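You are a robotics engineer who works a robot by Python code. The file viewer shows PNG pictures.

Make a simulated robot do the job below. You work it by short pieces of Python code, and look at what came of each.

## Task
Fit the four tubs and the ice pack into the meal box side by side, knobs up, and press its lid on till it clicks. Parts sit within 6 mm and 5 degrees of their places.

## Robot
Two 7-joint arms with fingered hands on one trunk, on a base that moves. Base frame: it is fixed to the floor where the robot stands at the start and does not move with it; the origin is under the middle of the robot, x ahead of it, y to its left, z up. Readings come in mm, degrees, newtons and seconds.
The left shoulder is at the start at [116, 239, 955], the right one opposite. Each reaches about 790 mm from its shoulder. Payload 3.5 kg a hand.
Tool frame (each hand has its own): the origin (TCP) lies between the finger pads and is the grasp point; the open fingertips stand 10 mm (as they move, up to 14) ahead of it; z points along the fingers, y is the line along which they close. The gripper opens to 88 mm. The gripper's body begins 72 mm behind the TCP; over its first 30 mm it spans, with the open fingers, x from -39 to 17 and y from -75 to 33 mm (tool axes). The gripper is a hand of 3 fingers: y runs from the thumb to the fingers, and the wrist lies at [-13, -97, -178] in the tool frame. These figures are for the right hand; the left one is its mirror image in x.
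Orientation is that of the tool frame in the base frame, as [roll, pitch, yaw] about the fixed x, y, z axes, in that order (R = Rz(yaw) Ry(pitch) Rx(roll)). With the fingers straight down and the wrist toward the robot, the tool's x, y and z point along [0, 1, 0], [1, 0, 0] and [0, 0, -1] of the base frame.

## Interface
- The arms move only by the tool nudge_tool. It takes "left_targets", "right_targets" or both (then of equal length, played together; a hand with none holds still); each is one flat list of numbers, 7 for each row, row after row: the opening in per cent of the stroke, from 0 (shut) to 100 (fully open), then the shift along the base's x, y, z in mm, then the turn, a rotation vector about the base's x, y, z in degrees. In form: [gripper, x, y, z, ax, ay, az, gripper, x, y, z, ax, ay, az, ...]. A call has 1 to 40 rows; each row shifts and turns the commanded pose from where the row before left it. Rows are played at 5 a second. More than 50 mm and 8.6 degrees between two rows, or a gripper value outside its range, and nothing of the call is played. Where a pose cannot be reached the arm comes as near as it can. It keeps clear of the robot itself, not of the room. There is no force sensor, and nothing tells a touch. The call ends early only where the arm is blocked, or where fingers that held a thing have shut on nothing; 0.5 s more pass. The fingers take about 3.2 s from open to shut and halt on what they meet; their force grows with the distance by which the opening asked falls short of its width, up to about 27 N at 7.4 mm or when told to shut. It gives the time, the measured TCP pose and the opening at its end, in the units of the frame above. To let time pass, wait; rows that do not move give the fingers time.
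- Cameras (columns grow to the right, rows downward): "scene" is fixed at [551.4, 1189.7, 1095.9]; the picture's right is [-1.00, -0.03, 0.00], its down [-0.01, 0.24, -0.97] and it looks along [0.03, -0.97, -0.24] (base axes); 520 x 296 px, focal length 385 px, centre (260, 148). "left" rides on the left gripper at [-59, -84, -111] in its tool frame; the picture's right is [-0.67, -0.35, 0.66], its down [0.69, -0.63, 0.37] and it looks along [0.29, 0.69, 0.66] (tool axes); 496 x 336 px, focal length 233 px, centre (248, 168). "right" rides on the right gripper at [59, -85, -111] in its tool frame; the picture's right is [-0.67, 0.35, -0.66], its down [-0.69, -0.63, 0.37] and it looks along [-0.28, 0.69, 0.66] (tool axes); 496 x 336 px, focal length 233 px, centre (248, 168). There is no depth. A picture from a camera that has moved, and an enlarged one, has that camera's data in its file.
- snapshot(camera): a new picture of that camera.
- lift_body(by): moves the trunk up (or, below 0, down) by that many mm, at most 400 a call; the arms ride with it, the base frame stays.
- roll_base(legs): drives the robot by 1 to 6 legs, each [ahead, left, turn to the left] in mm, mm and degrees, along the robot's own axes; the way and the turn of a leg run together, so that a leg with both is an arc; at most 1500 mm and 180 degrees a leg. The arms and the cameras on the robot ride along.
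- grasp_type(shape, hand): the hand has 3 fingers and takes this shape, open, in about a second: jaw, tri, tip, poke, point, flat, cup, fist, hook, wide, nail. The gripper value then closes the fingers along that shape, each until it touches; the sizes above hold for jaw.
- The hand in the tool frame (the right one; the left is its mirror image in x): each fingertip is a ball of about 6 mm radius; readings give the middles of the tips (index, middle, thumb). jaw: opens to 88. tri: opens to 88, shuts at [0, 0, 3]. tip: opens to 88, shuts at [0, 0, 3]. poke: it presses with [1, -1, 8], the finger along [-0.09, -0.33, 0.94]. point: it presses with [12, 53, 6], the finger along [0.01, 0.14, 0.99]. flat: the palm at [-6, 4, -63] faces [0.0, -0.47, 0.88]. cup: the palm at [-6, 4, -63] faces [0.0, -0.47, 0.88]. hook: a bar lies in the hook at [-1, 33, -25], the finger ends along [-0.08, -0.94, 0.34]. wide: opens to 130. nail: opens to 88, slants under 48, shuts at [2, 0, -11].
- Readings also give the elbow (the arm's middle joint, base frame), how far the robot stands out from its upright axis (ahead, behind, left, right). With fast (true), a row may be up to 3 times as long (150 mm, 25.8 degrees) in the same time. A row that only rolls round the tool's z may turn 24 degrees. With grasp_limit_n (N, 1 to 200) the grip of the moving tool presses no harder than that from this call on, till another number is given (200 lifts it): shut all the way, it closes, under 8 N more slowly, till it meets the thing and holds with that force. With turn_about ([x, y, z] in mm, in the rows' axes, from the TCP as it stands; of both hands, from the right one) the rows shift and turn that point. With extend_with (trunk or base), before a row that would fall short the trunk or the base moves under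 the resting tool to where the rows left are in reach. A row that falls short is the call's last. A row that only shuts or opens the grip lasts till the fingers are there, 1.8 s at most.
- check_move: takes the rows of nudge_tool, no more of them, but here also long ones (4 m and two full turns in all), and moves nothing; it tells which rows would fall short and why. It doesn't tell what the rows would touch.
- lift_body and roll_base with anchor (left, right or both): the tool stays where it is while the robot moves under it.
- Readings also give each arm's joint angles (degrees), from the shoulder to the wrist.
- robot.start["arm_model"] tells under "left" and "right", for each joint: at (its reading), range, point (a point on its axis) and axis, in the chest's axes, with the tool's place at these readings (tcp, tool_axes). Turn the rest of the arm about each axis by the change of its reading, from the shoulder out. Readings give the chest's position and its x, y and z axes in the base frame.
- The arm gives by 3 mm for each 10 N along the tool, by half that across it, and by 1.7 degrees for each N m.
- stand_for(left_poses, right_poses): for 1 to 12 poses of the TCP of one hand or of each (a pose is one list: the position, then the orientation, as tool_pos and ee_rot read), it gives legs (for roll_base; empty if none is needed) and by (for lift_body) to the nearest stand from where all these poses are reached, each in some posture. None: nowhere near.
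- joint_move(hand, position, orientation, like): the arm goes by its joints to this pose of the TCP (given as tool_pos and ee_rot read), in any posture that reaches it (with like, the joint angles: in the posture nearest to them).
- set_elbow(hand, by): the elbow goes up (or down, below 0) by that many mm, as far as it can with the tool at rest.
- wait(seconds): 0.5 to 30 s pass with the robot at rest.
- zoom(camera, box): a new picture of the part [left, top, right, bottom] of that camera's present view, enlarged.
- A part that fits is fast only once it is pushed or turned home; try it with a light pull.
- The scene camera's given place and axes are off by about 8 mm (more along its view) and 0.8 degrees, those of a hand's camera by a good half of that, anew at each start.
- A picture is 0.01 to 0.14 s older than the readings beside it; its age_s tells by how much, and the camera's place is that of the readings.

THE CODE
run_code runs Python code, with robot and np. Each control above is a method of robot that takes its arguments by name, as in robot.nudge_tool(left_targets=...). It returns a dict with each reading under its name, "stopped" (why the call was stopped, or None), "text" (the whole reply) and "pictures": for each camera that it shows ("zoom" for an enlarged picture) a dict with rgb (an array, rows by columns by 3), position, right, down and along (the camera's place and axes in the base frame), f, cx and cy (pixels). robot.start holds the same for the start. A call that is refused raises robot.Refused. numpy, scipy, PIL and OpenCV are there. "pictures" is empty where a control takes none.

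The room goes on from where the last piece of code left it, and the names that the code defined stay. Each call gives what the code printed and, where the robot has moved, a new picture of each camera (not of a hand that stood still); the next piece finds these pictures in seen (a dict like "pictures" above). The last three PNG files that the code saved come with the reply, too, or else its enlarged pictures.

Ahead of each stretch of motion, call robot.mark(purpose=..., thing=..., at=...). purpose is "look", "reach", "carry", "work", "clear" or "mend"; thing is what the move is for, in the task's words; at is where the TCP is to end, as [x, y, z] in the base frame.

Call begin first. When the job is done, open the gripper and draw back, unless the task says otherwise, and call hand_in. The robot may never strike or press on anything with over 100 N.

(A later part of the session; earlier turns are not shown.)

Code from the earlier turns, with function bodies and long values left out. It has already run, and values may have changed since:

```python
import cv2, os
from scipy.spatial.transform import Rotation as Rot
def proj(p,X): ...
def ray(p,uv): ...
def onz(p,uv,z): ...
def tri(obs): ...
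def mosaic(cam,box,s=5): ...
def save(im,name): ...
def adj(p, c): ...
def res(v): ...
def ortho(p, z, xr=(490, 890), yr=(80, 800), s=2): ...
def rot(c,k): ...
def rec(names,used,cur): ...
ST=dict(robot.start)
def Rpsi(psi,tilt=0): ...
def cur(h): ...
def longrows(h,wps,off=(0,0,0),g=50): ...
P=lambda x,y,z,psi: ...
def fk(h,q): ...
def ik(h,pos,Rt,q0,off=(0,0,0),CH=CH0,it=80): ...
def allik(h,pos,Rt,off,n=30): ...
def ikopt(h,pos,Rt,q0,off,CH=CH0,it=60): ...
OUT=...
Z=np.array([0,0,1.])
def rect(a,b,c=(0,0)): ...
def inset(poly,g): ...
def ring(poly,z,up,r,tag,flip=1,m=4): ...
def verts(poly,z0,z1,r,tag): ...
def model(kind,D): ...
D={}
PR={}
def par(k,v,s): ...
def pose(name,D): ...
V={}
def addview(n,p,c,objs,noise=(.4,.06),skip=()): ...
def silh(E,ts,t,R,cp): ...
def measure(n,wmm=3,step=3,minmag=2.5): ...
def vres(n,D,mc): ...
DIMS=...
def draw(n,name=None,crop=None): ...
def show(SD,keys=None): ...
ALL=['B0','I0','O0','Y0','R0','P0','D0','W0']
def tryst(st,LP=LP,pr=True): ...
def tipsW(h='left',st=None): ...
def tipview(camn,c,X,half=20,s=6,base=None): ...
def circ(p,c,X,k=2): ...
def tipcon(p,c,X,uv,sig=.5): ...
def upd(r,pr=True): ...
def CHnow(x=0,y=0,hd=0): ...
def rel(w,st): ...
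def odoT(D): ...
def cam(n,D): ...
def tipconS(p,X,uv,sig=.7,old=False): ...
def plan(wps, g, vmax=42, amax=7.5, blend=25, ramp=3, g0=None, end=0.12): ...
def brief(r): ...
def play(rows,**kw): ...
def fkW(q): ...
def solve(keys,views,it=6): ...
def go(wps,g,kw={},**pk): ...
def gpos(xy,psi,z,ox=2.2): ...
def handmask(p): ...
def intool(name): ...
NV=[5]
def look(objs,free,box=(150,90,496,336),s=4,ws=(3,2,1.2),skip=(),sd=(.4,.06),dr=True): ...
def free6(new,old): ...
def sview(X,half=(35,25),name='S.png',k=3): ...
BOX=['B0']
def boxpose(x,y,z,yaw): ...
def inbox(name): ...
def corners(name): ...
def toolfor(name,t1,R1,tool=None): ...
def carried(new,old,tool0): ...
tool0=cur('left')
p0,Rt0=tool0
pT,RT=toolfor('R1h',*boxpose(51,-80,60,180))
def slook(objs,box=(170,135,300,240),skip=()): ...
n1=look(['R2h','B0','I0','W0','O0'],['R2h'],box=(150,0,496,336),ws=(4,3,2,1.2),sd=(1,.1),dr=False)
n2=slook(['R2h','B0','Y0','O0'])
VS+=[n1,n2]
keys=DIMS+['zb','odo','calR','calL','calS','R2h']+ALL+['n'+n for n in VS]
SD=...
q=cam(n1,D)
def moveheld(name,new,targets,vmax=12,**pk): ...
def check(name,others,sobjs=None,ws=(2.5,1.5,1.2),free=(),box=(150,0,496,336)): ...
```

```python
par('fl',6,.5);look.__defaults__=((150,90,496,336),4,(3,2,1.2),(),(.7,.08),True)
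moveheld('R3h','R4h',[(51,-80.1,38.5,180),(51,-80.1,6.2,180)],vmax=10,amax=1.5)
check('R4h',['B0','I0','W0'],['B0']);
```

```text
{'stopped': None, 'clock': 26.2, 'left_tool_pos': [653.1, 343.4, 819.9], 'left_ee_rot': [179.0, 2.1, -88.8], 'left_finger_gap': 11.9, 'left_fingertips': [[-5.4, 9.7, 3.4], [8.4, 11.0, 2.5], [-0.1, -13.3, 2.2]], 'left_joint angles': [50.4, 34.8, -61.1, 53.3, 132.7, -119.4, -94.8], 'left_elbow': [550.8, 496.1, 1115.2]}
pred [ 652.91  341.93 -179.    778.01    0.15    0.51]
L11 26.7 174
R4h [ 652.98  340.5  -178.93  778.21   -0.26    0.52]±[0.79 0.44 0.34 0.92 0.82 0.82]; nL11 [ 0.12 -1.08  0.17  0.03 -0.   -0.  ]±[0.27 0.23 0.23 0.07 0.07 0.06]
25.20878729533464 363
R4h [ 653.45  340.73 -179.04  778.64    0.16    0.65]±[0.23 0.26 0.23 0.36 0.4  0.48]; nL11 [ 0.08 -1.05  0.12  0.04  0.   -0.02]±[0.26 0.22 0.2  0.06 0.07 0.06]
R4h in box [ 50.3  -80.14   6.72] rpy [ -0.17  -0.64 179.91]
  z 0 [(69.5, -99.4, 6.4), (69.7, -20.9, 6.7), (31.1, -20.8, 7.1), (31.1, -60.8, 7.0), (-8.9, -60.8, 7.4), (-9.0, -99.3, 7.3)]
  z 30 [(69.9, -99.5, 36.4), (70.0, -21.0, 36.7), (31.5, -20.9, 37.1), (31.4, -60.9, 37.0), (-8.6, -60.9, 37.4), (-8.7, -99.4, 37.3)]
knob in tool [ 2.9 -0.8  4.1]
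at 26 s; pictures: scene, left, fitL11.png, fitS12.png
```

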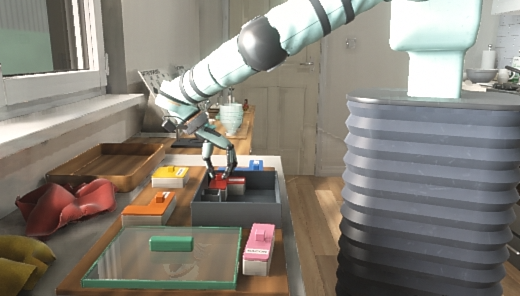

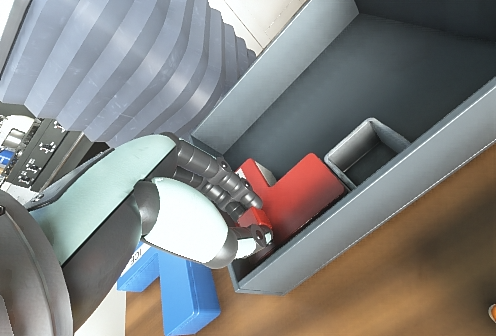

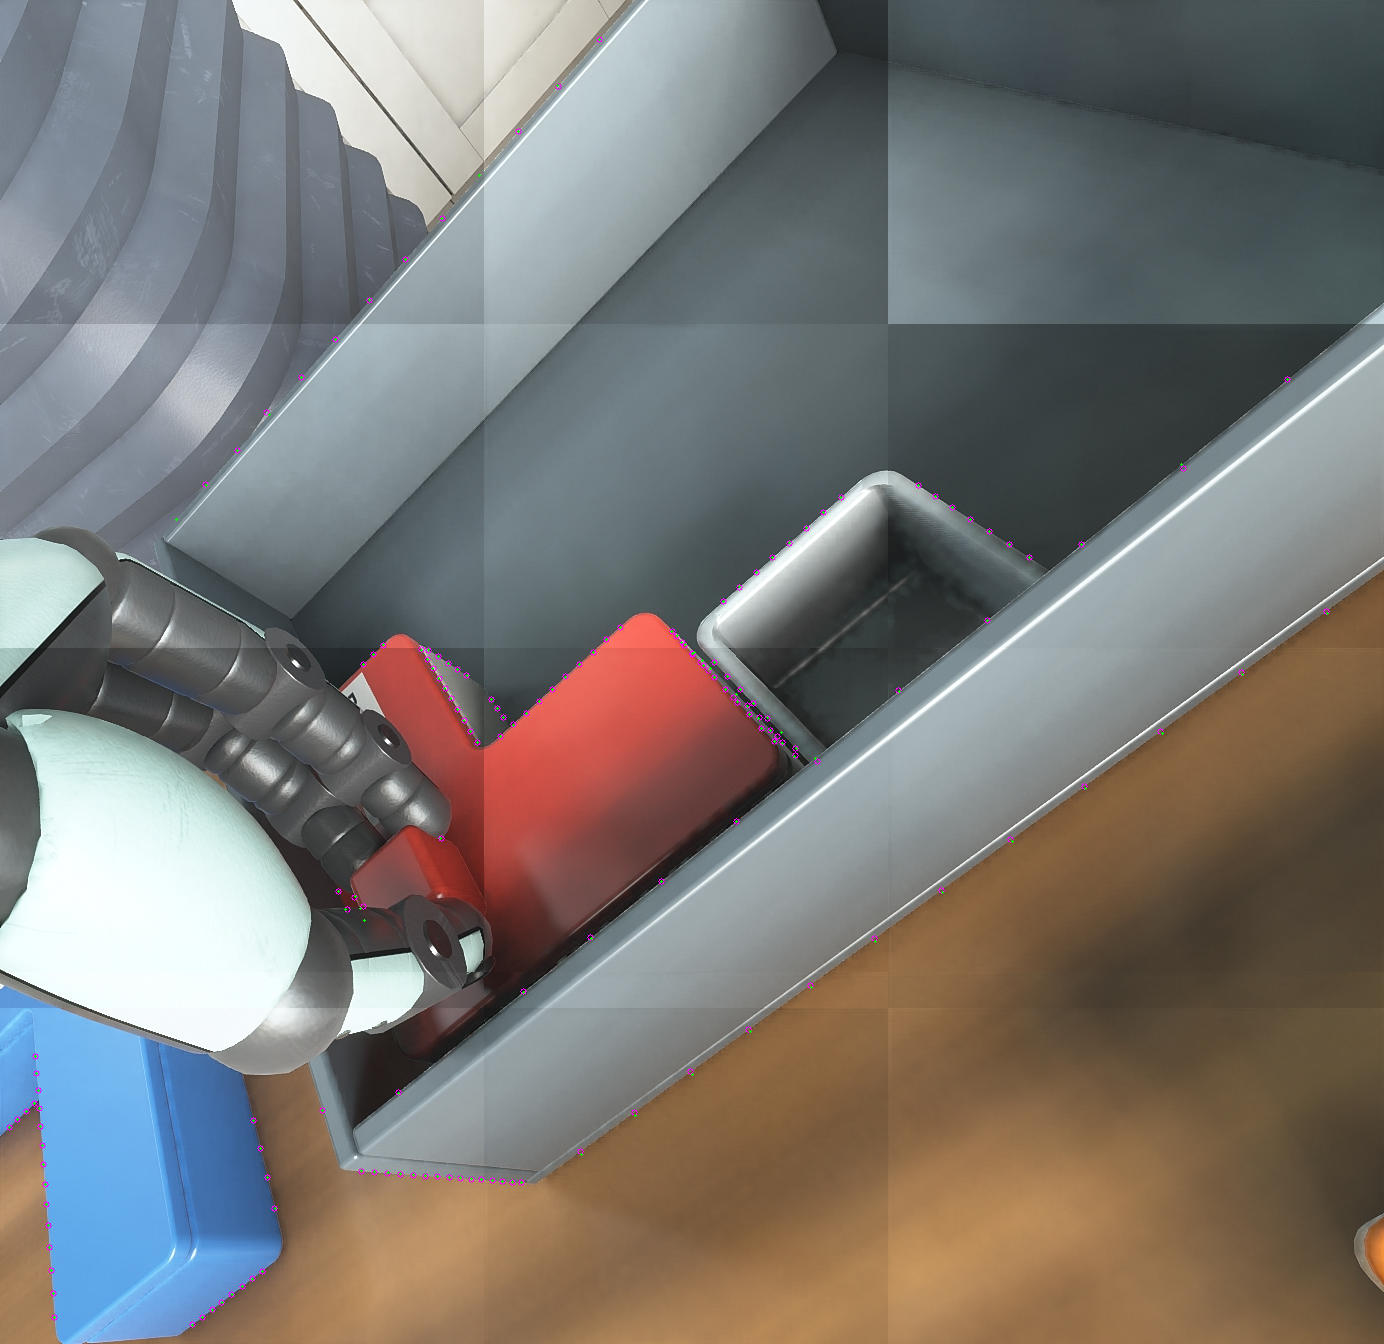

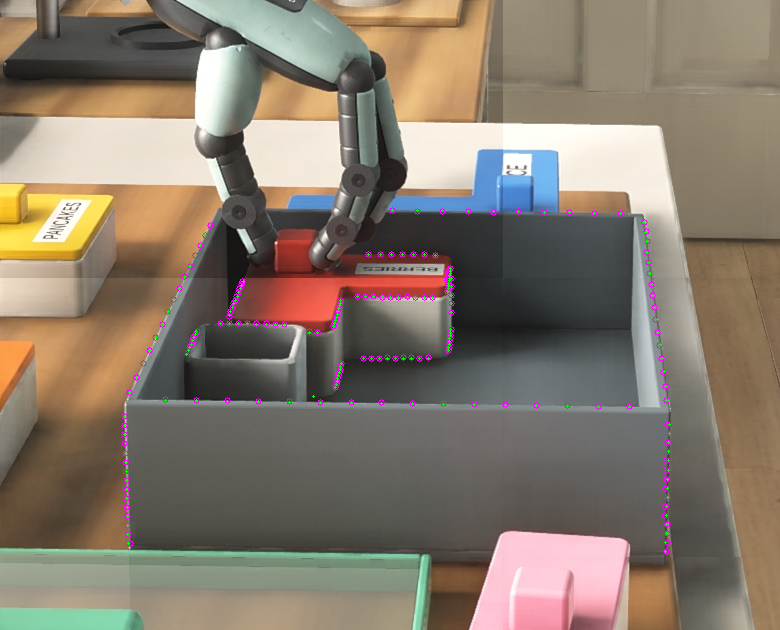

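```python
robot.mark(purpose='clear',thing='berries tub',at=[653,343,860])
play([0,0,0,-.6,0,0,0, 23,0,0,0,0,0,0])
tg=gpos(D['O0'],-89,813.0);p0,Rt0=cur('left');print(tg)
robot.mark(purpose='reach',thing='almonds tub',at=[float(x) for x in tg])
def go2(wps,g0,g1,after=3,kw={},**pk):
    rows,path=plan(wps,g0,**pk);a=np.array(rows).reshape(-1,7);n=len(a)
    a[:,0]=np.interp(np.arange(n),[after,after+3],[g0,g1]);rows=[float(x) for x in a.ravel()]
    t=robot.check_move(left_targets=rows)['text']
    if not t.startswith('every row is in reach'): raise RuntimeError(t)
    return play(rows,**kw)
assert ST['left_finger_gap']>17.5
go2([(p0+[0,0,50],Rt0),(tg+[0,0,52],Rpsi(-89)),(tg+[0,0,18],Rpsi(-89))],23,32,blend=14,vmax=38)
par('Rin',D['R4h'][:3],[3,3,3])
look(['O0','B0','Rin','W0','Y0'],['Rin']);print(intool('O0'));inbox('Rin');
```

```text
{'stopped': None, 'clock': 27.6, 'left_tool_pos': [652.6, 343.6, 819.7], 'left_ee_rot': [179.1, 2.1, -88.8], 'left_finger_gap': 19.7, 'left_fingertips': [[-4.8, 16.3, 2.5], [9.1, 15.3, 3.4], [-0.3, -17.1, 1.8]], 'left_joint angles': [50.4, 34.7, -61.1, 53.2, 132.5, -119.3, -94.9], 'left_elbow': [550.8, 496.1, 1115.2]}
[755.88127022 467.7215994  813.        ]
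{'stopped': None, 'clock': 31.5, 'left_tool_pos': [755.7, 468.4, 830.8], 'left_ee_rot': [-179.9, 0.3, 1.2], 'left_finger_gap': 27.0, 'left_fingertips': [[-5.6, 19.5, 3.6], [9.0, 19.5, 2.3], [-0.4, -20.6, 1.3]], 'left_joint angles': [34.6, 55.5, -44.7, 54.6, 132.2, -70.6, -68.5], 'left_elbow': [512.2, 621.5, 1126.7]}
L13 17.9 238
Rin [ 653.46  340.73 -177.21]±[0.9  3.   1.29]; nL13 [-0.75  0.12  0.8  -0.02  0.02  0.04]±[0.26 0.25 0.22 0.06 0.06 0.06]
[ 2.48154089  0.72789231 21.86620976]
Rin in box [ 50.31 -80.14   6.  ] rpy [   0.      0.   -178.26]
at 31 s; pictures: scene, left, fitL13.png
```

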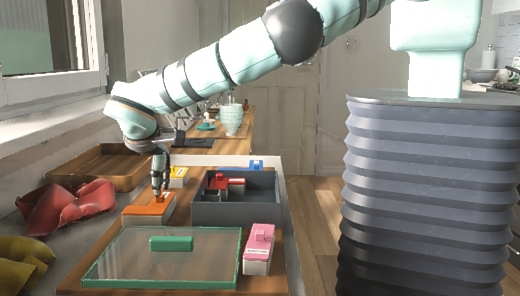

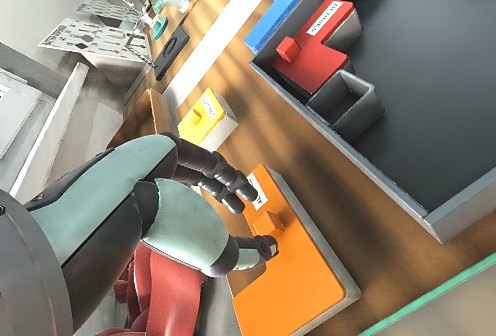

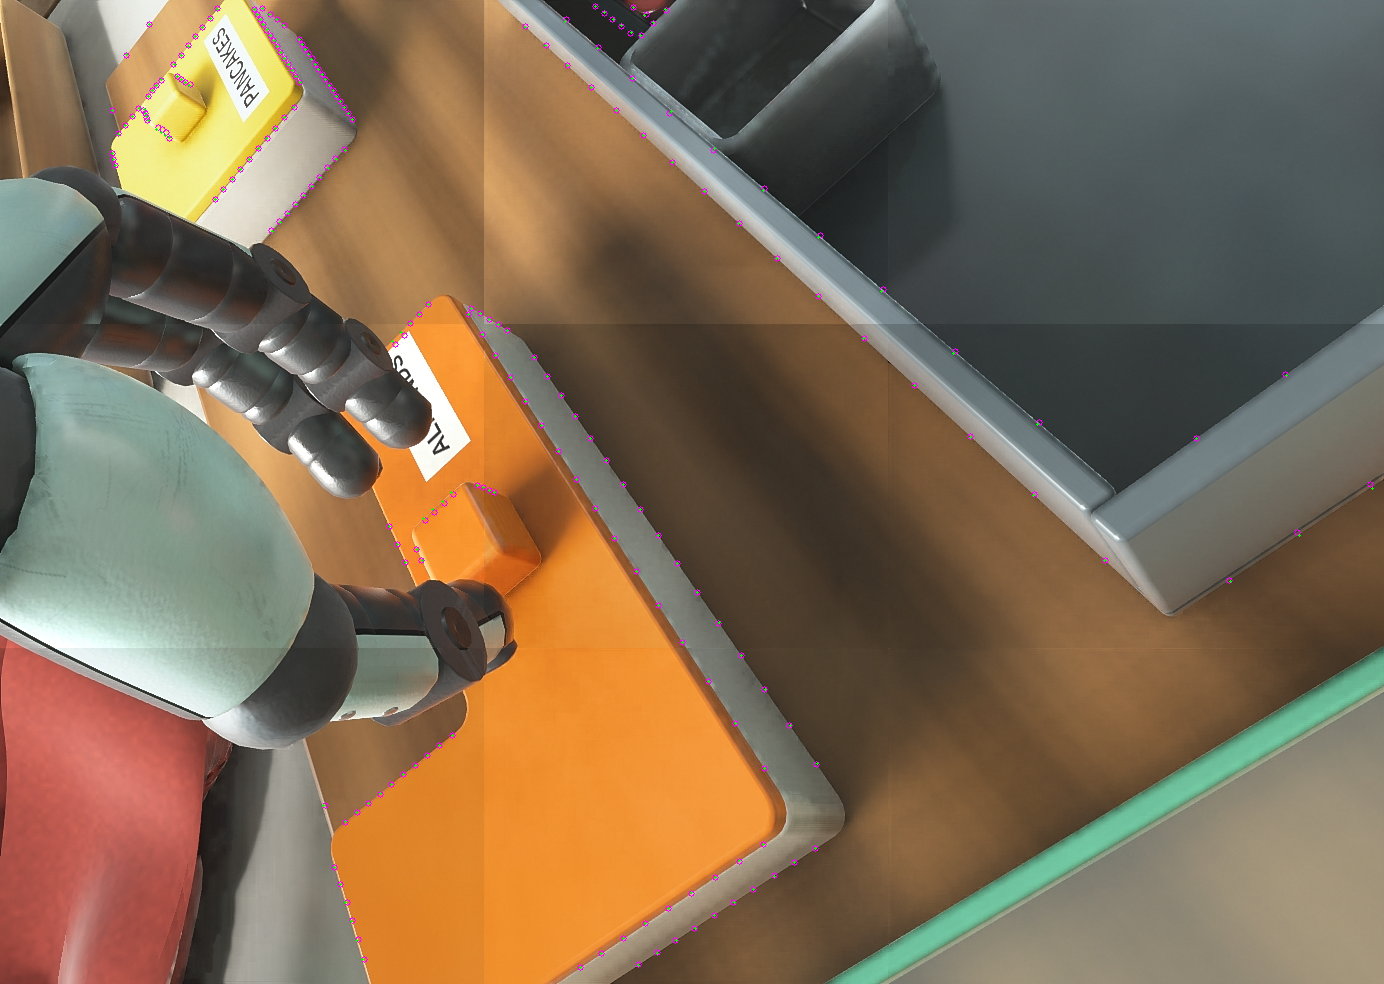

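```python
def truetool(n):
    a=adj(V[n]['p'],D['calL']);b=cam(n,D);M=lambda q:np.stack([q['right'],q['down'],q['along']],1)
    dR=Rot.from_matrix(M(b)@M(a).T);p,R=V[n]['tool'];return b['position']+dR.apply(p-a['position']),dR*R
def lastL(): return [n for n in V if n[0]=='L'][-1]
def intool(name,h=37):
    t,R=pose(name,D);p,Rt=truetool(lastL());return Rt.inv().apply(t+R@[0,0,h]-p)
def grab(name,dpsi,k=(2.0,-.5,4.0),h=37,F=14,g=32):
    t,R=pose(name,D);Rg=Rpsi(D[name][2]+dpsi);pg=t+[0,0,h]-Rg.apply(k)
    pt,Rt=truetool(lastL());p,Rc=cur('left');print('knob in tool',intool(name,h).round(1),'move',(pg-pt).round(1))
    rows,_=plan([(p+pg-pt,Rg*Rt.inv()*Rc)],g,vmax=12)
    play(rows+[0,0,0,0,0,0,0],grasp_limit_n=F)
def carry(name,new,tgt,thing,lift=52,top=14,mid=None):
    tool0=cur('left');p0,Rt0=tool0;pT,RT=toolfor(name,*boxpose(*tgt))
    robot.mark(purpose='carry',thing=thing,at=[float(x) for x in pT-[0,0,tgt[2]-6]])
    d=pT-p0;d[2]=0;u=d/np.linalg.norm(d);zt=pT[2]+top
    a=np.r_[(p0+u*15)[:2],zt];b=np.r_[(pT-u*8)[:2],zt]
    go([(p0+[0,0,lift],Rt0),(a,Rt0),(b,RT),(pT+[0,0,5],RT),(pT,RT)],0,blend=12,vmax=32)
    carried(new,name,tool0)
grab('O0',-90);assert 10<ST['left_finger_gap']<17
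carry('O0','O1h',(7.5,0.3,60,0),'almonds tub')
check('O1h',['B0','Rin','W0'],['B0','Rin'],free=['Rin']);inbox('Rin');
```

```text
knob in tool [ 1.7  0.  21.7] move [ -0.4  -0.5 -17.8]
{'stopped': None, 'clock': 33.9, 'left_tool_pos': [754.9, 466.5, 812.1], 'left_ee_rot': [-179.9, -0.2, 1.1], 'left_finger_gap': 12.2, 'left_fingertips': [[-4.9, 10.0, 3.5], [8.9, 11.0, 2.8], [-0.1, -13.1, 1.9]], 'left_joint angles': [34.4, 52.9, -44.2, 50.9, 131.6, -70.0, -71.5], 'left_elbow': [509.6, 612.8, 1119.3]}
{'stopped': None, 'clock': 36.3, 'left_tool_pos': [607.5, 417.5, 871.9], 'left_ee_rot': [-179.9, -0.2, 1.1], 'left_finger_gap': 11.2, 'left_fingertips': [[-4.9, 10.0, 3.5], [8.9, 11.0, 2.8], [-1.6, -12.9, 2.0]], 'left_joint angles': [20.7, 76.2, -50.5, 107.4, 109.5, -41.9, -42.9], 'left_elbow': [455.5, 710.8, 1187.1]}
pred [610.68 418.76   1.11 831.72   0.     0.  ]
L14 24.9 161
O1h [608.11 419.77   0.19 832.08   0.39   2.35]±[0.51 0.57 0.35 0.72 0.59 0.56]; nL14 [-0.61  0.05  0.24  0.02 -0.05  0.  ]±[0.33 0.34 0.45 0.07 0.07 0.07]
21.973433424395026 390
O1h [607.84 419.66   0.85 831.9    0.15   0.38]±[0.17 0.45 0.16 0.27 0.22 0.27]; nL14 [-0.68  0.09  0.14  0.03 -0.04  0.01]±[0.27 0.33 0.45 0.06 0.06 0.07]; Rin [ 653.33  340.57 -178.21]±[0.21 0.74 0.55]
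O1h in box [ 6.14 -0.4  59.98] rpy [ 0.15  0.38 -0.19]
  z 0 [(-12.9, 58.9, 60.3), (-13.3, -59.6, 60.0), (25.2, -59.7, 59.7), (25.5, 20.3, 59.9), (65.5, 20.1, 59.6), (65.6, 58.7, 59.7)]
  z 30 [(-12.7, 58.9, 90.3), (-13.1, -59.7, 89.9), (25.4, -59.8, 89.7), (25.7, 20.2, 89.9), (65.7, 20.1, 89.6), (65.8, 58.6, 89.7)]
knob in tool [ 0.  -2.4  3.4]
Rin in box [ 50.18 -80.3    6.  ] rpy [   0.      0.   -179.26]
at 36 s; pictures: scene, left, fitL14.png, fitS15.png
```

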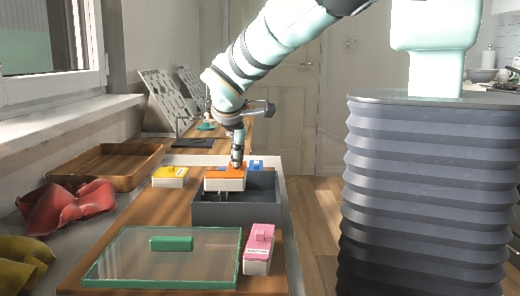

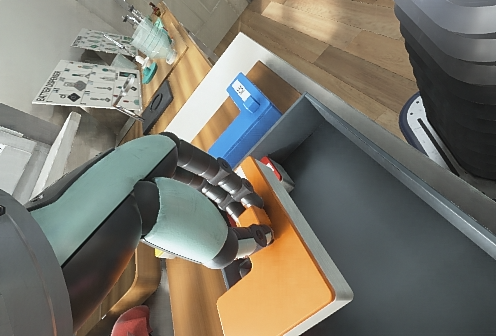

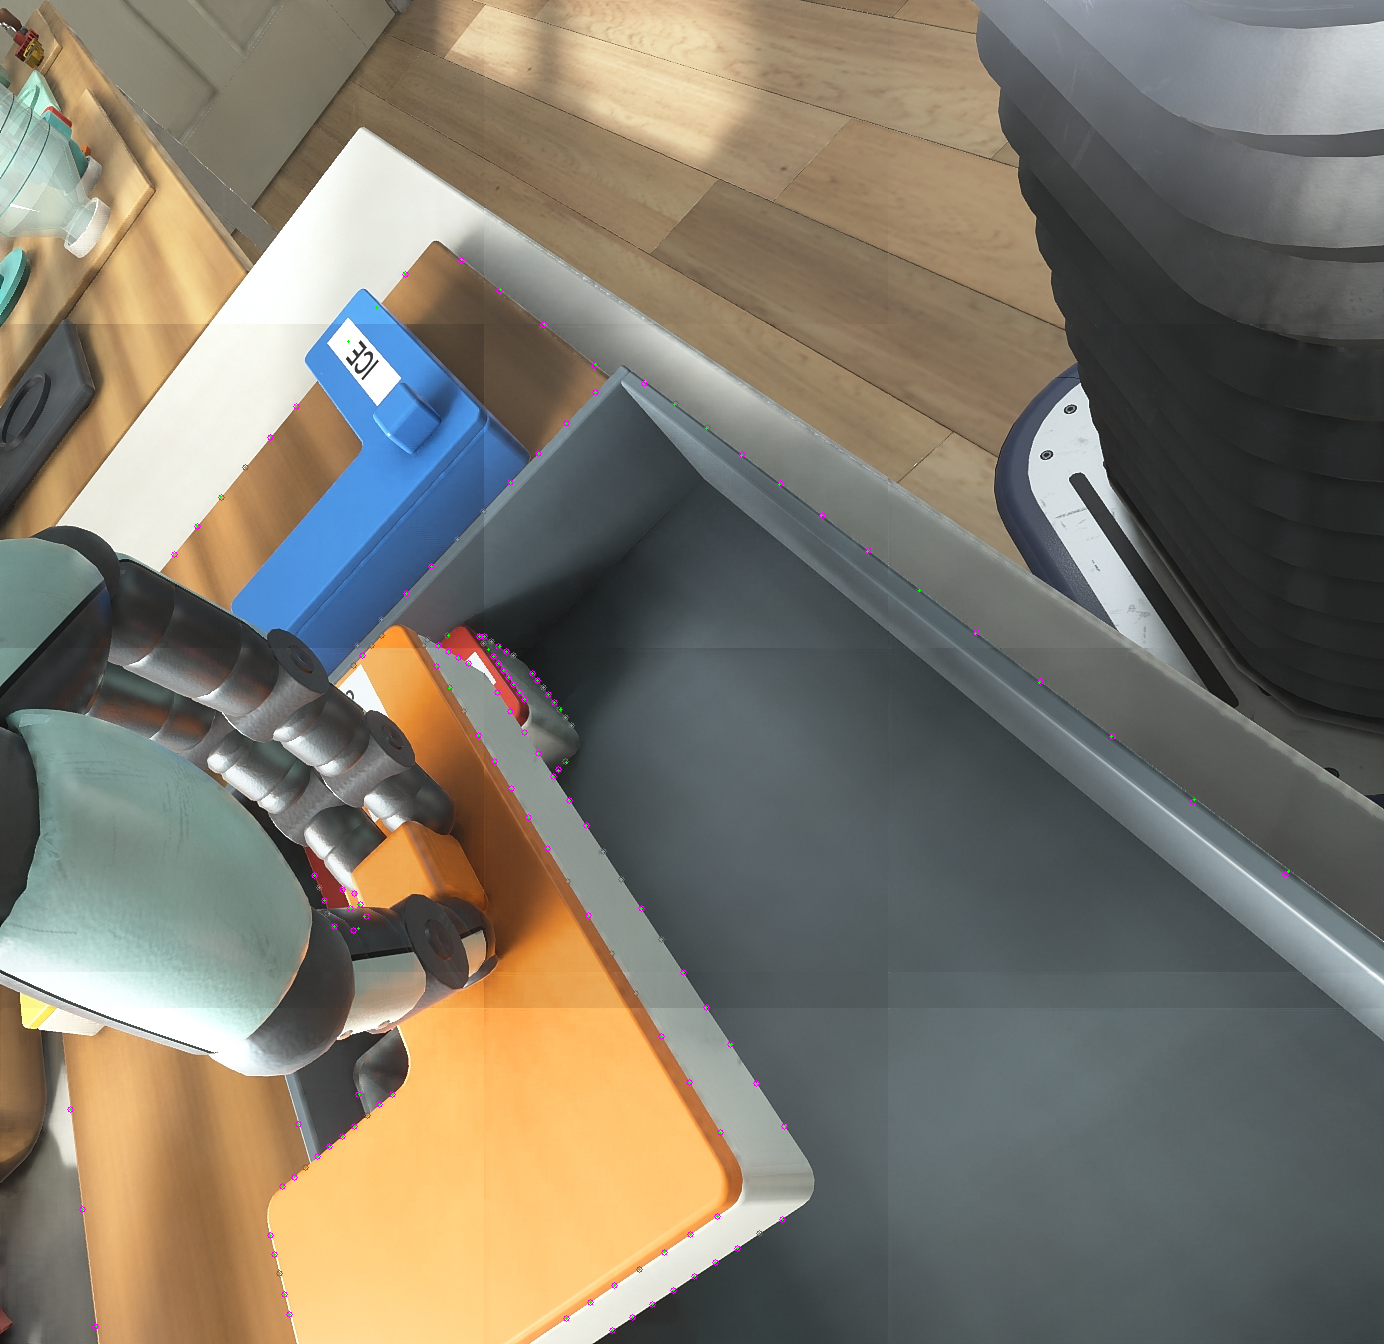

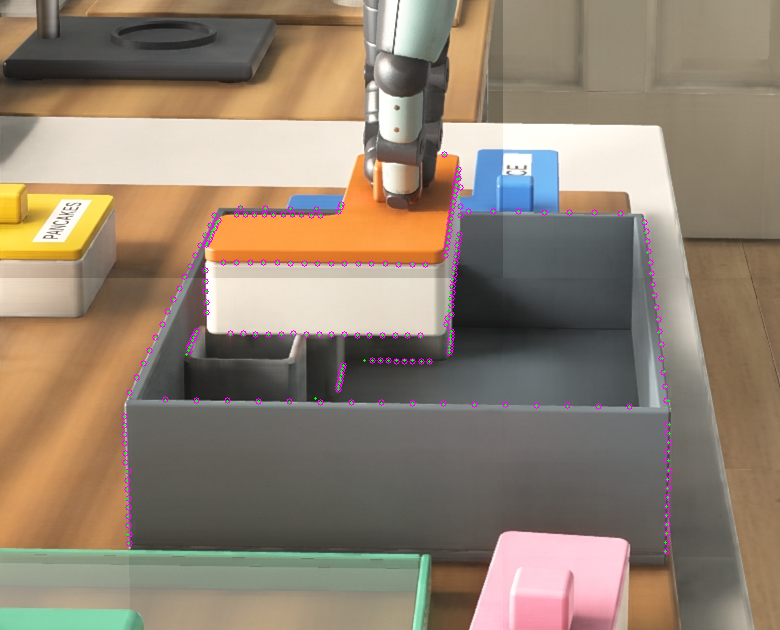

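```python
moveheld('O1h','O2h',[(7.5,2,45,0),(7.5,2,28,0),(8.5,.6,7.2,0)],vmax=12,amax=1.5)
check('O2h',['B0','Rin','I0','W0'],['B0','Rin'],free=['Rin']);inbox('Rin');
```

```text
{'stopped': None, 'clock': 38.0, 'left_tool_pos': [607.9, 420.3, 819.9], 'left_ee_rot': [-179.9, -0.7, 1.1], 'left_finger_gap': 11.1, 'left_fingertips': [[-4.9, 10.0, 3.5], [8.9, 11.0, 2.8], [-1.6, -12.9, 2.0]], 'left_joint angles': [18.3, 69.0, -51.3, 98.7, 108.5, -40.6, -50.3], 'left_elbow': [452.1, 696.2, 1148.0]}
pred [608.59 422.46   0.85 779.9    0.16  -0.12]
L16 14.3 242
O2h [609.97 421.7    0.94 779.71   0.03  -0.09]±[0.44 0.52 0.28 0.58 0.55 0.49]; nL16 [-0.14  0.67  0.41  0.03 -0.04 -0.02]±[0.27 0.29 0.37 0.05 0.06 0.05]
22.62218242742584 455
O2h [609.98 421.55   0.85 779.59  -0.08  -0.04]±[0.26 0.49 0.18 0.35 0.41 0.42]; nL16 [-0.16  0.64  0.48  0.03 -0.04 -0.02]±[0.25 0.31 0.39 0.05 0.06 0.05]; Rin [ 653.41  340.3  -178.31]±[0.13 0.44 0.33]
O2h in box [8.31 1.46 7.67] rpy [-0.08 -0.04 -0.2 ]
  z 0 [(-10.8, 60.8, 7.6), (-11.2, -57.8, 7.7), (27.4, -57.9, 7.8), (27.7, 22.1, 7.7), (67.7, 22.0, 7.7), (67.8, 60.5, 7.6)]
  z 30 [(-10.8, 60.8, 37.6), (-11.2, -57.7, 37.7), (27.4, -57.8, 37.8), (27.6, 22.2, 37.7), (67.6, 22.0, 37.7), (67.8, 60.6, 37.6)]
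knob in tool [ 1.4 -1.4  3. ]
Rin in box [ 50.25 -80.57   6.  ] rpy [   0.      0.   -179.36]
at 38 s; pictures: scene, left, fitL16.png, fitS17.png
```

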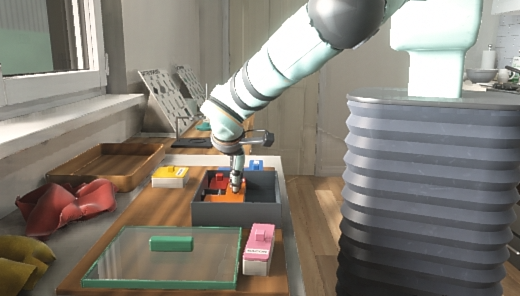

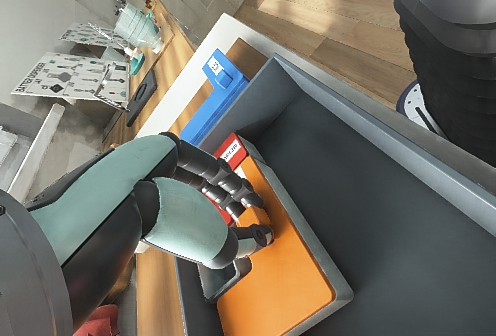

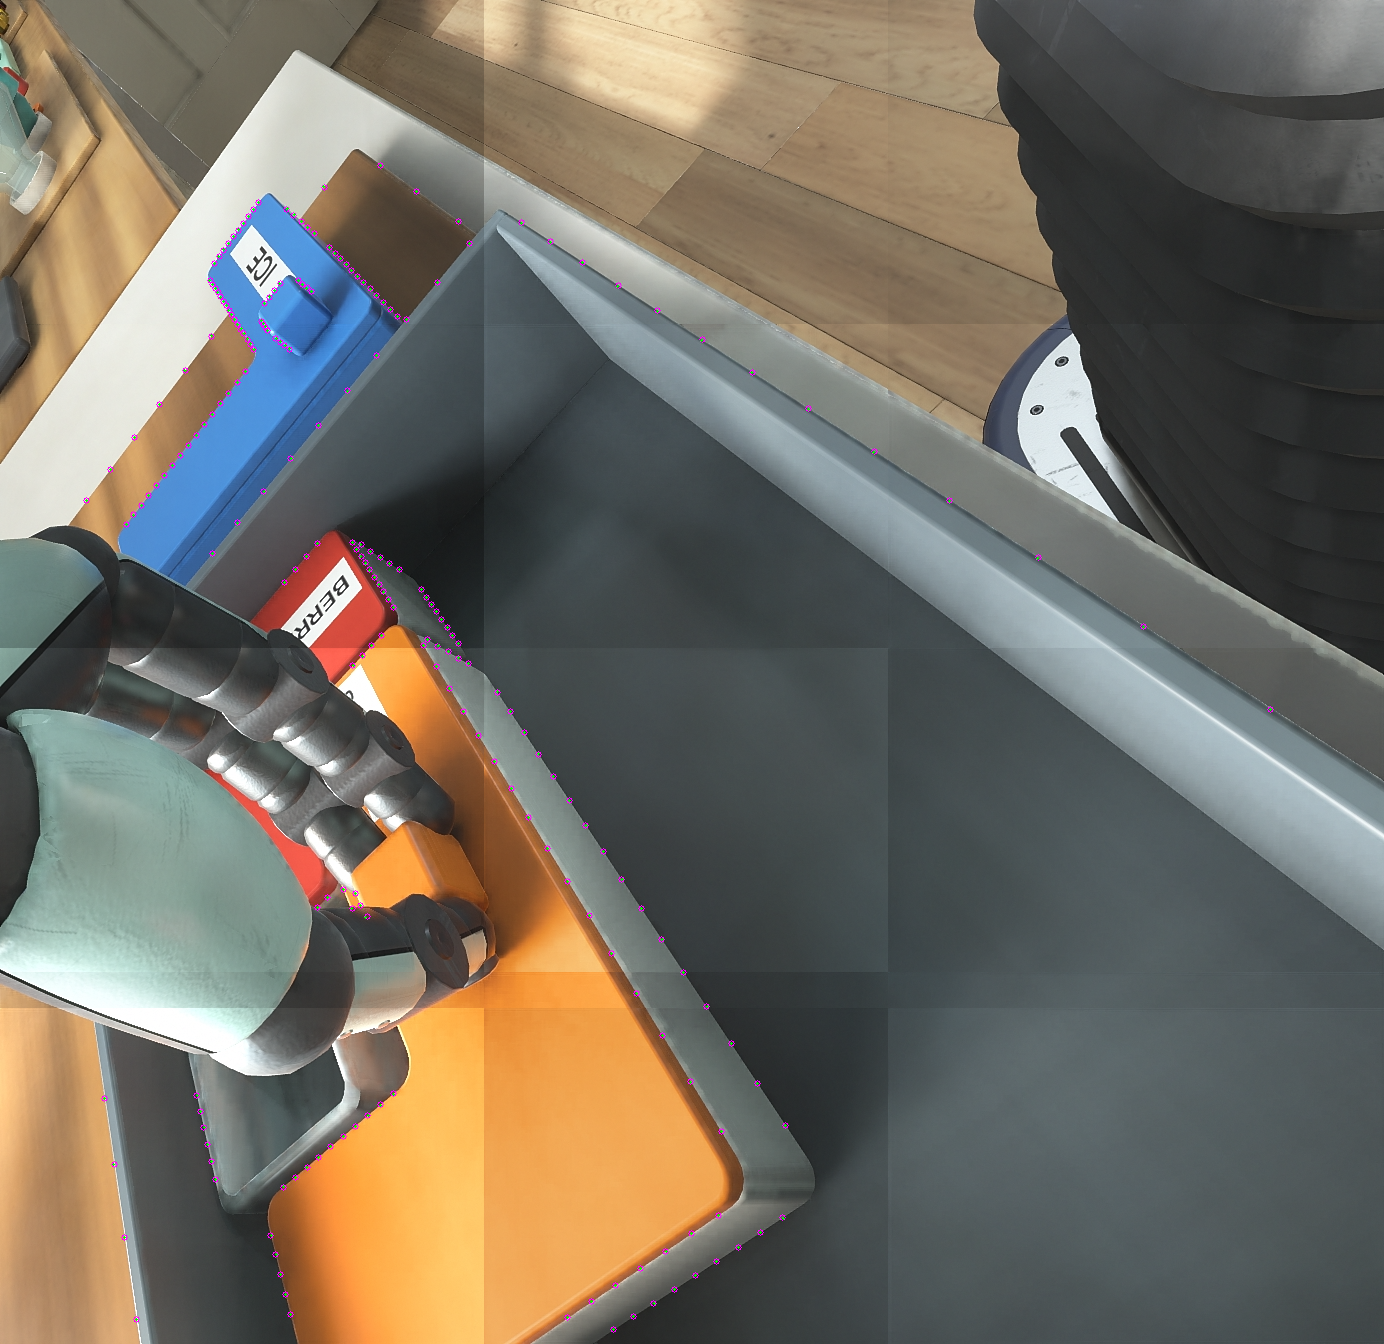

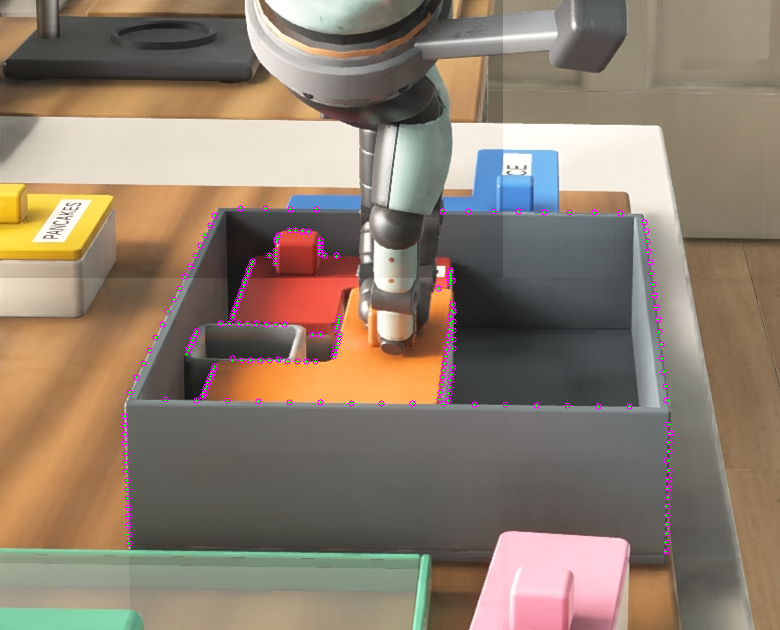

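```python
pT,_=toolfor('O2h',*boxpose(21.1,-.4,6.5,0))
robot.mark(purpose='work',thing='almonds tub and berries tub, slid home',at=[float(x) for x in pT])
moveheld('O2h','O3h',[(21.1,-.4,6.5,0)],vmax=4,amax=1.5)
t,_=boxpose(59,-80.5,6,0);par('Rin',[t[0],t[1],-179],[3,3,3])
check('O3h',['B0','Rin','I0','W0'],['B0','Rin'],free=['Rin'],ws=(2.5,2,1.2,1));corners('Rin');
```

```text
{'stopped': None, 'clock': 39.5, 'left_tool_pos': [621.8, 418.0, 819.0], 'left_ee_rot': [-180.0, -0.5, 1.5], 'left_finger_gap': 11.1, 'left_fingertips': [[-4.9, 10.0, 3.5], [8.9, 11.0, 2.8], [-1.6, -12.9, 2.0]], 'left_joint angles': [19.7, 67.6, -51.0, 95.9, 110.1, -42.1, -51.0], 'left_elbow': [457.5, 692.2, 1147.0]}
pred [623.73 419.19   1.25 778.68  -0.19   0.16]
L18 18.7 251
O3h [622.8  419.4    1.12 778.34  -0.12   0.06]±[0.44 0.54 0.29 0.59 0.55 0.49]; nL18 [-0.04 -0.21  0.47  0.06 -0.04 -0.02]±[0.27 0.31 0.38 0.05 0.06 0.05]
21.822761138821694 461
O3h [622.76 419.49   1.1  778.33  -0.13   0.16]±[0.27 0.49 0.2  0.35 0.42 0.41]; nL18 [-0.03 -0.11  0.4   0.06 -0.04 -0.03]±[0.25 0.31 0.38 0.05 0.06 0.05]; Rin [ 662.36  340.16 -180.5 ]±[0.12 0.48 0.39]
O3h in box [21.05 -0.84  6.41] rpy [-0.13  0.16  0.05]
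  z 0 [(1.7, 58.4, 6.3), (1.8, -60.1, 6.6), (40.4, -60.1, 6.5), (40.3, 19.9, 6.3), (80.3, 19.9, 6.2), (80.3, 58.5, 6.1)]
  z 30 [(1.8, 58.5, 36.3), (1.9, -60.1, 36.6), (40.5, -60.0, 36.5), (40.4, 20.0, 36.3), (80.4, 20.0, 36.2), (80.4, 58.6, 36.1)]
knob in tool [ 1.1 -2.1  3.6]
Rin in box [ 59.19 -80.88   6.  ] rpy [  0.     0.   178.45]
  z 0 [(77.9, -100.7, 6.0), (80.1, -22.1, 6.0), (41.5, -21.1, 6.0), (40.4, -61.1, 6.0), (0.5, -60.0, 6.0), (-0.6, -98.5, 6.0)]
  z 30 [(77.9, -100.7, 36.0), (80.1, -22.1, 36.0), (41.5, -21.1, 36.0), (40.4, -61.1, 36.0), (0.5, -60.0, 36.0), (-0.6, -98.5, 36.0)]
at 39 s; pictures: scene, left, fitL18.png, fitS19.png
```

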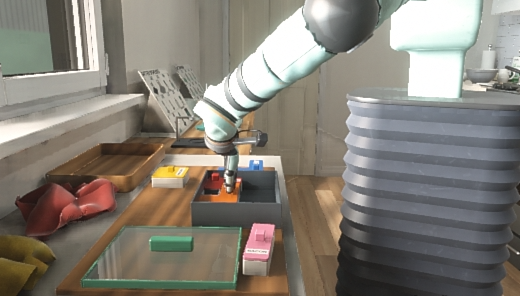

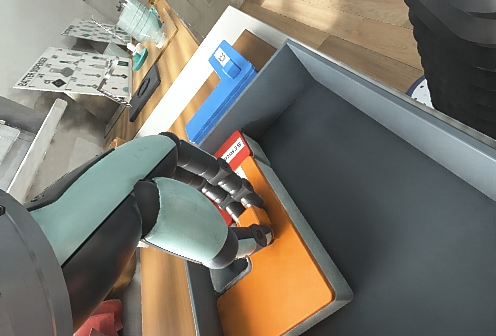

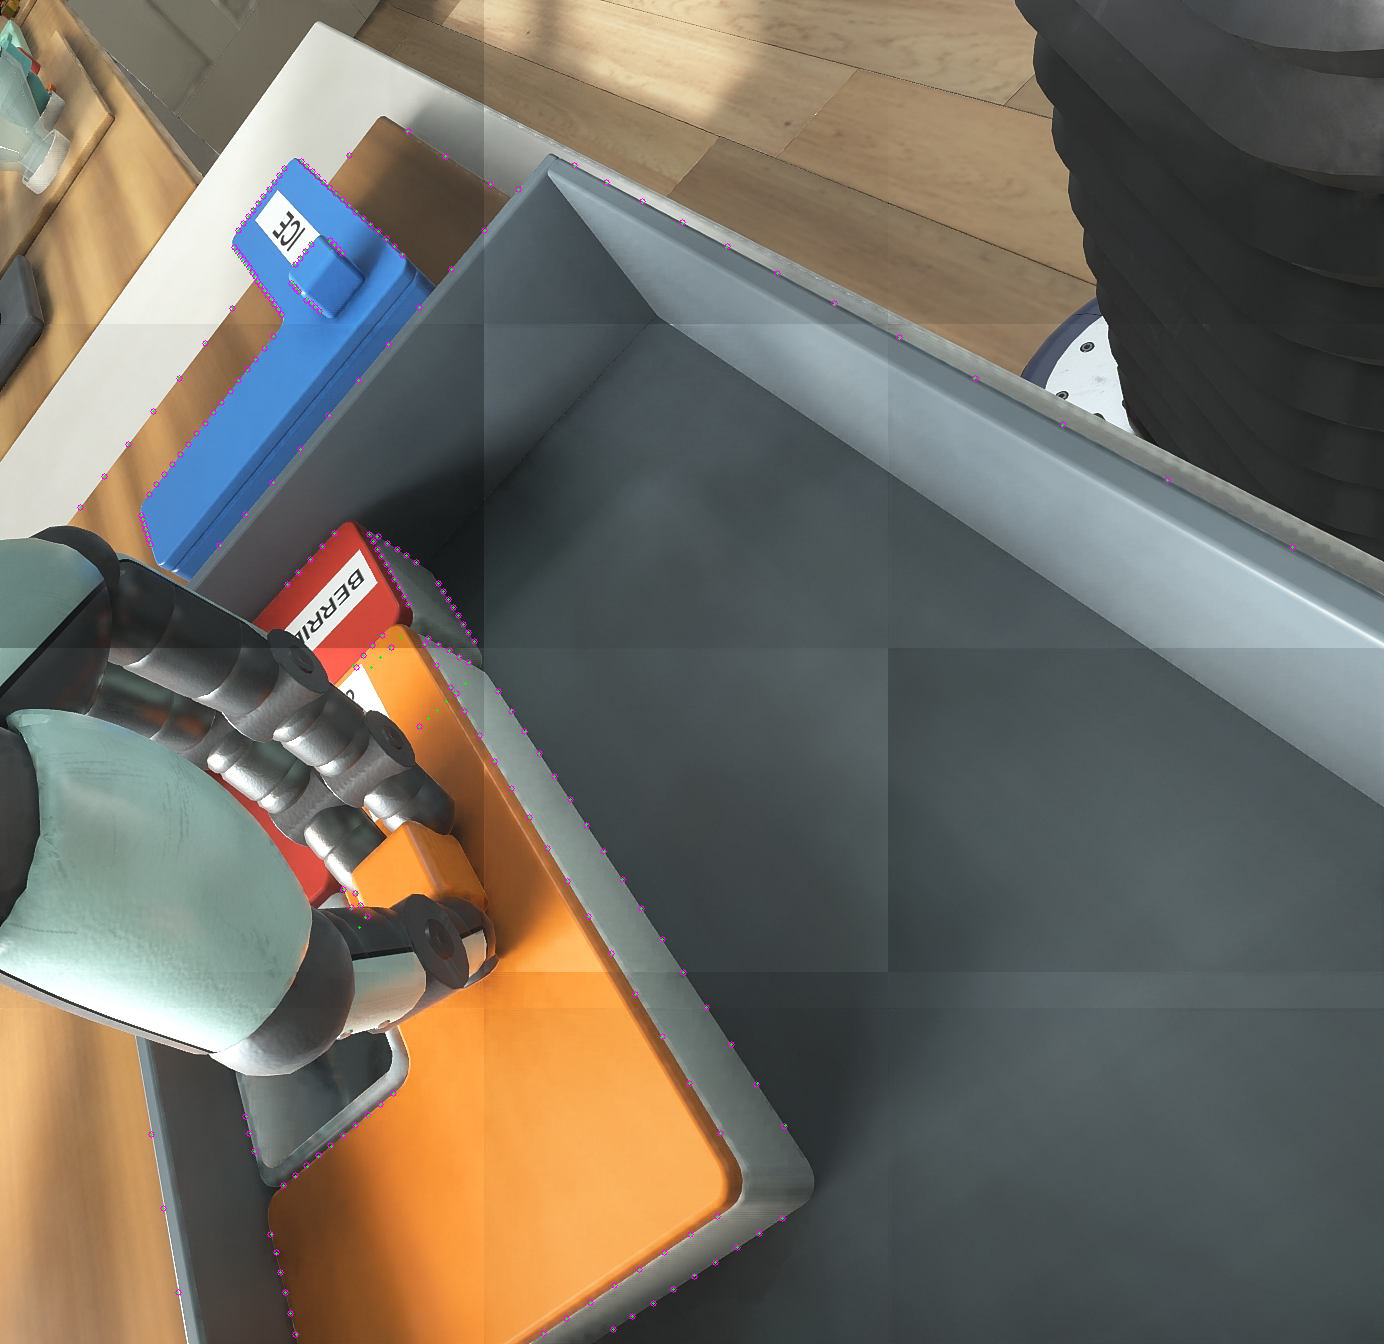

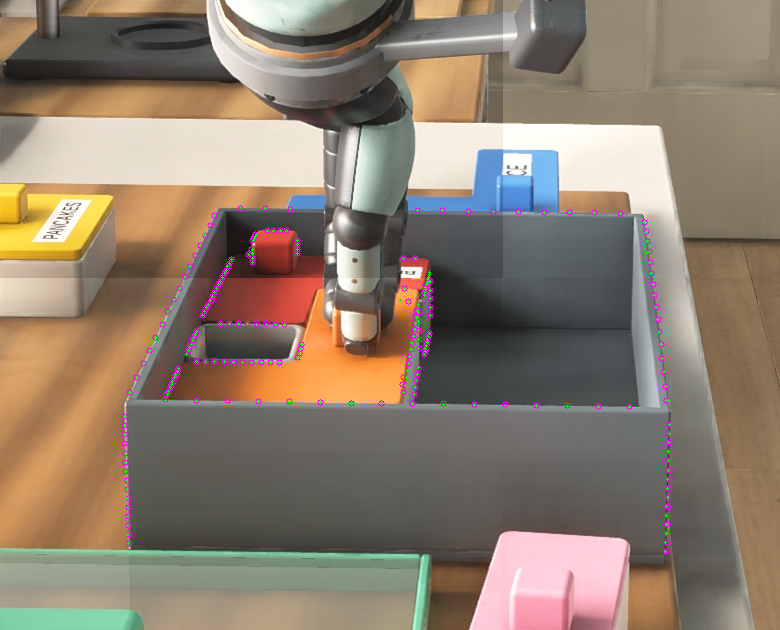

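```python
def release_to(thing,nxt,name,psi,g=32,z=813.0,dz=-.3,hov=18,g1=32):
    p0,Rt0=cur('left');robot.mark(purpose='clear',thing=thing,at=[float(x) for x in p0+[0,0,40]])
    play([0,0,0,dz,0,0,0, g,0,0,0,0,0,0] if abs(dz)>.35 else [g,0,0,0,0,0,0]);assert ST['left_finger_gap']>18
    tg=gpos(D[name],psi,z);p0,Rt0=cur('left')
    robot.mark(purpose='reach',thing=nxt,at=[float(x) for x in tg])
    go2([(p0+[0,0,48],Rt0),(np.r_[tg[:2],865],Rpsi(psi)),(tg+[0,0,hov],Rpsi(psi))],g,g1,blend=14,vmax=38)
release_to('almonds tub','pancakes tub','Y0',1)
par('Oin',D['O3h'][:3],[2,2,2])
look(['Y0','B0','W0','I0'],[]);print(intool('Y0'))
n2=slook(['B0','Rin','Oin'],skip=[('B0','bot')])
for w in(2,1.2,1):measure(n2,w);SD,_,_=solve(['Rin','Oin'],[n2])
show(SD);corners('Rin');corners('Oin');draw(n2)
```

```text
{'stopped': None, 'clock': 40.8, 'left_tool_pos': [621.8, 418.0, 819.2], 'left_ee_rot': [-180.0, -0.5, 1.5], 'left_finger_gap': 27.4, 'left_fingertips': [[-4.8, 19.7, 3.6], [8.8, 19.8, 2.4], [0.1, -20.8, 2.2]], 'left_joint angles': [19.7, 67.6, -51.0, 95.9, 110.0, -42.1, -50.9], 'left_elbow': [457.5, 692.2, 1147.0]}
{'stopped': None, 'clock': 44.6, 'left_tool_pos': [787.2, 260.7, 830.2], 'left_ee_rot': [-179.7, -0.1, 91.1], 'left_finger_gap': 27.5, 'left_fingertips': [[-4.8, 19.7, 3.6], [8.8, 19.8, 2.4], [0.1, -20.8, 2.2]], 'left_joint angles': [38.9, 27.0, -42.4, 70.2, 32.8, -77.1, 87.0], 'left_elbow': [509.1, 491.6, 1060.2]}
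L20 10.9 118
nL20 [-0.56 -0.47 -0.09  0.01 -0.02 -0.01]±[0.28 0.27 0.35 0.07 0.07 0.07]
[ 2.35101956 -0.60327768 21.91794633]
Rin [ 662.67  339.97 -180.47]±[0.15 0.64 0.43]; Oin [622.82 419.81   1.43]±[0.13 0.48 0.24]
Rin in box [ 59.49 -81.07   6.  ] rpy [  0.     0.   178.49]
  z 0 [(78.3, -100.8, 6.0), (80.3, -22.3, 6.0), (41.8, -21.3, 6.0), (40.7, -61.3, 6.0), (0.7, -60.2, 6.0), (-0.3, -98.8, 6.0)]
  z 30 [(78.3, -100.8, 36.0), (80.3, -22.3, 36.0), (41.8, -21.3, 36.0), (40.7, -61.3, 36.0), (0.7, -60.2, 36.0), (-0.3, -98.8, 36.0)]
Oin in box [21.12 -0.52  6.  ] rpy [0.   0.   0.38]
  z 0 [(1.4, 58.6, 6.0), (2.2, -59.9, 6.0), (40.8, -59.7, 6.0), (40.2, 20.3, 6.0), (80.3, 20.6, 6.0), (80.0, 59.2, 6.0)]
  z 30 [(1.4, 58.6, 36.0), (2.2, -59.9, 36.0), (40.8, -59.7, 36.0), (40.2, 20.3, 36.0), (80.3, 20.6, 36.0), (80.0, 59.2, 36.0)]
at 45 s; pictures: scene, left, fitL20.png, fitS21.png
```

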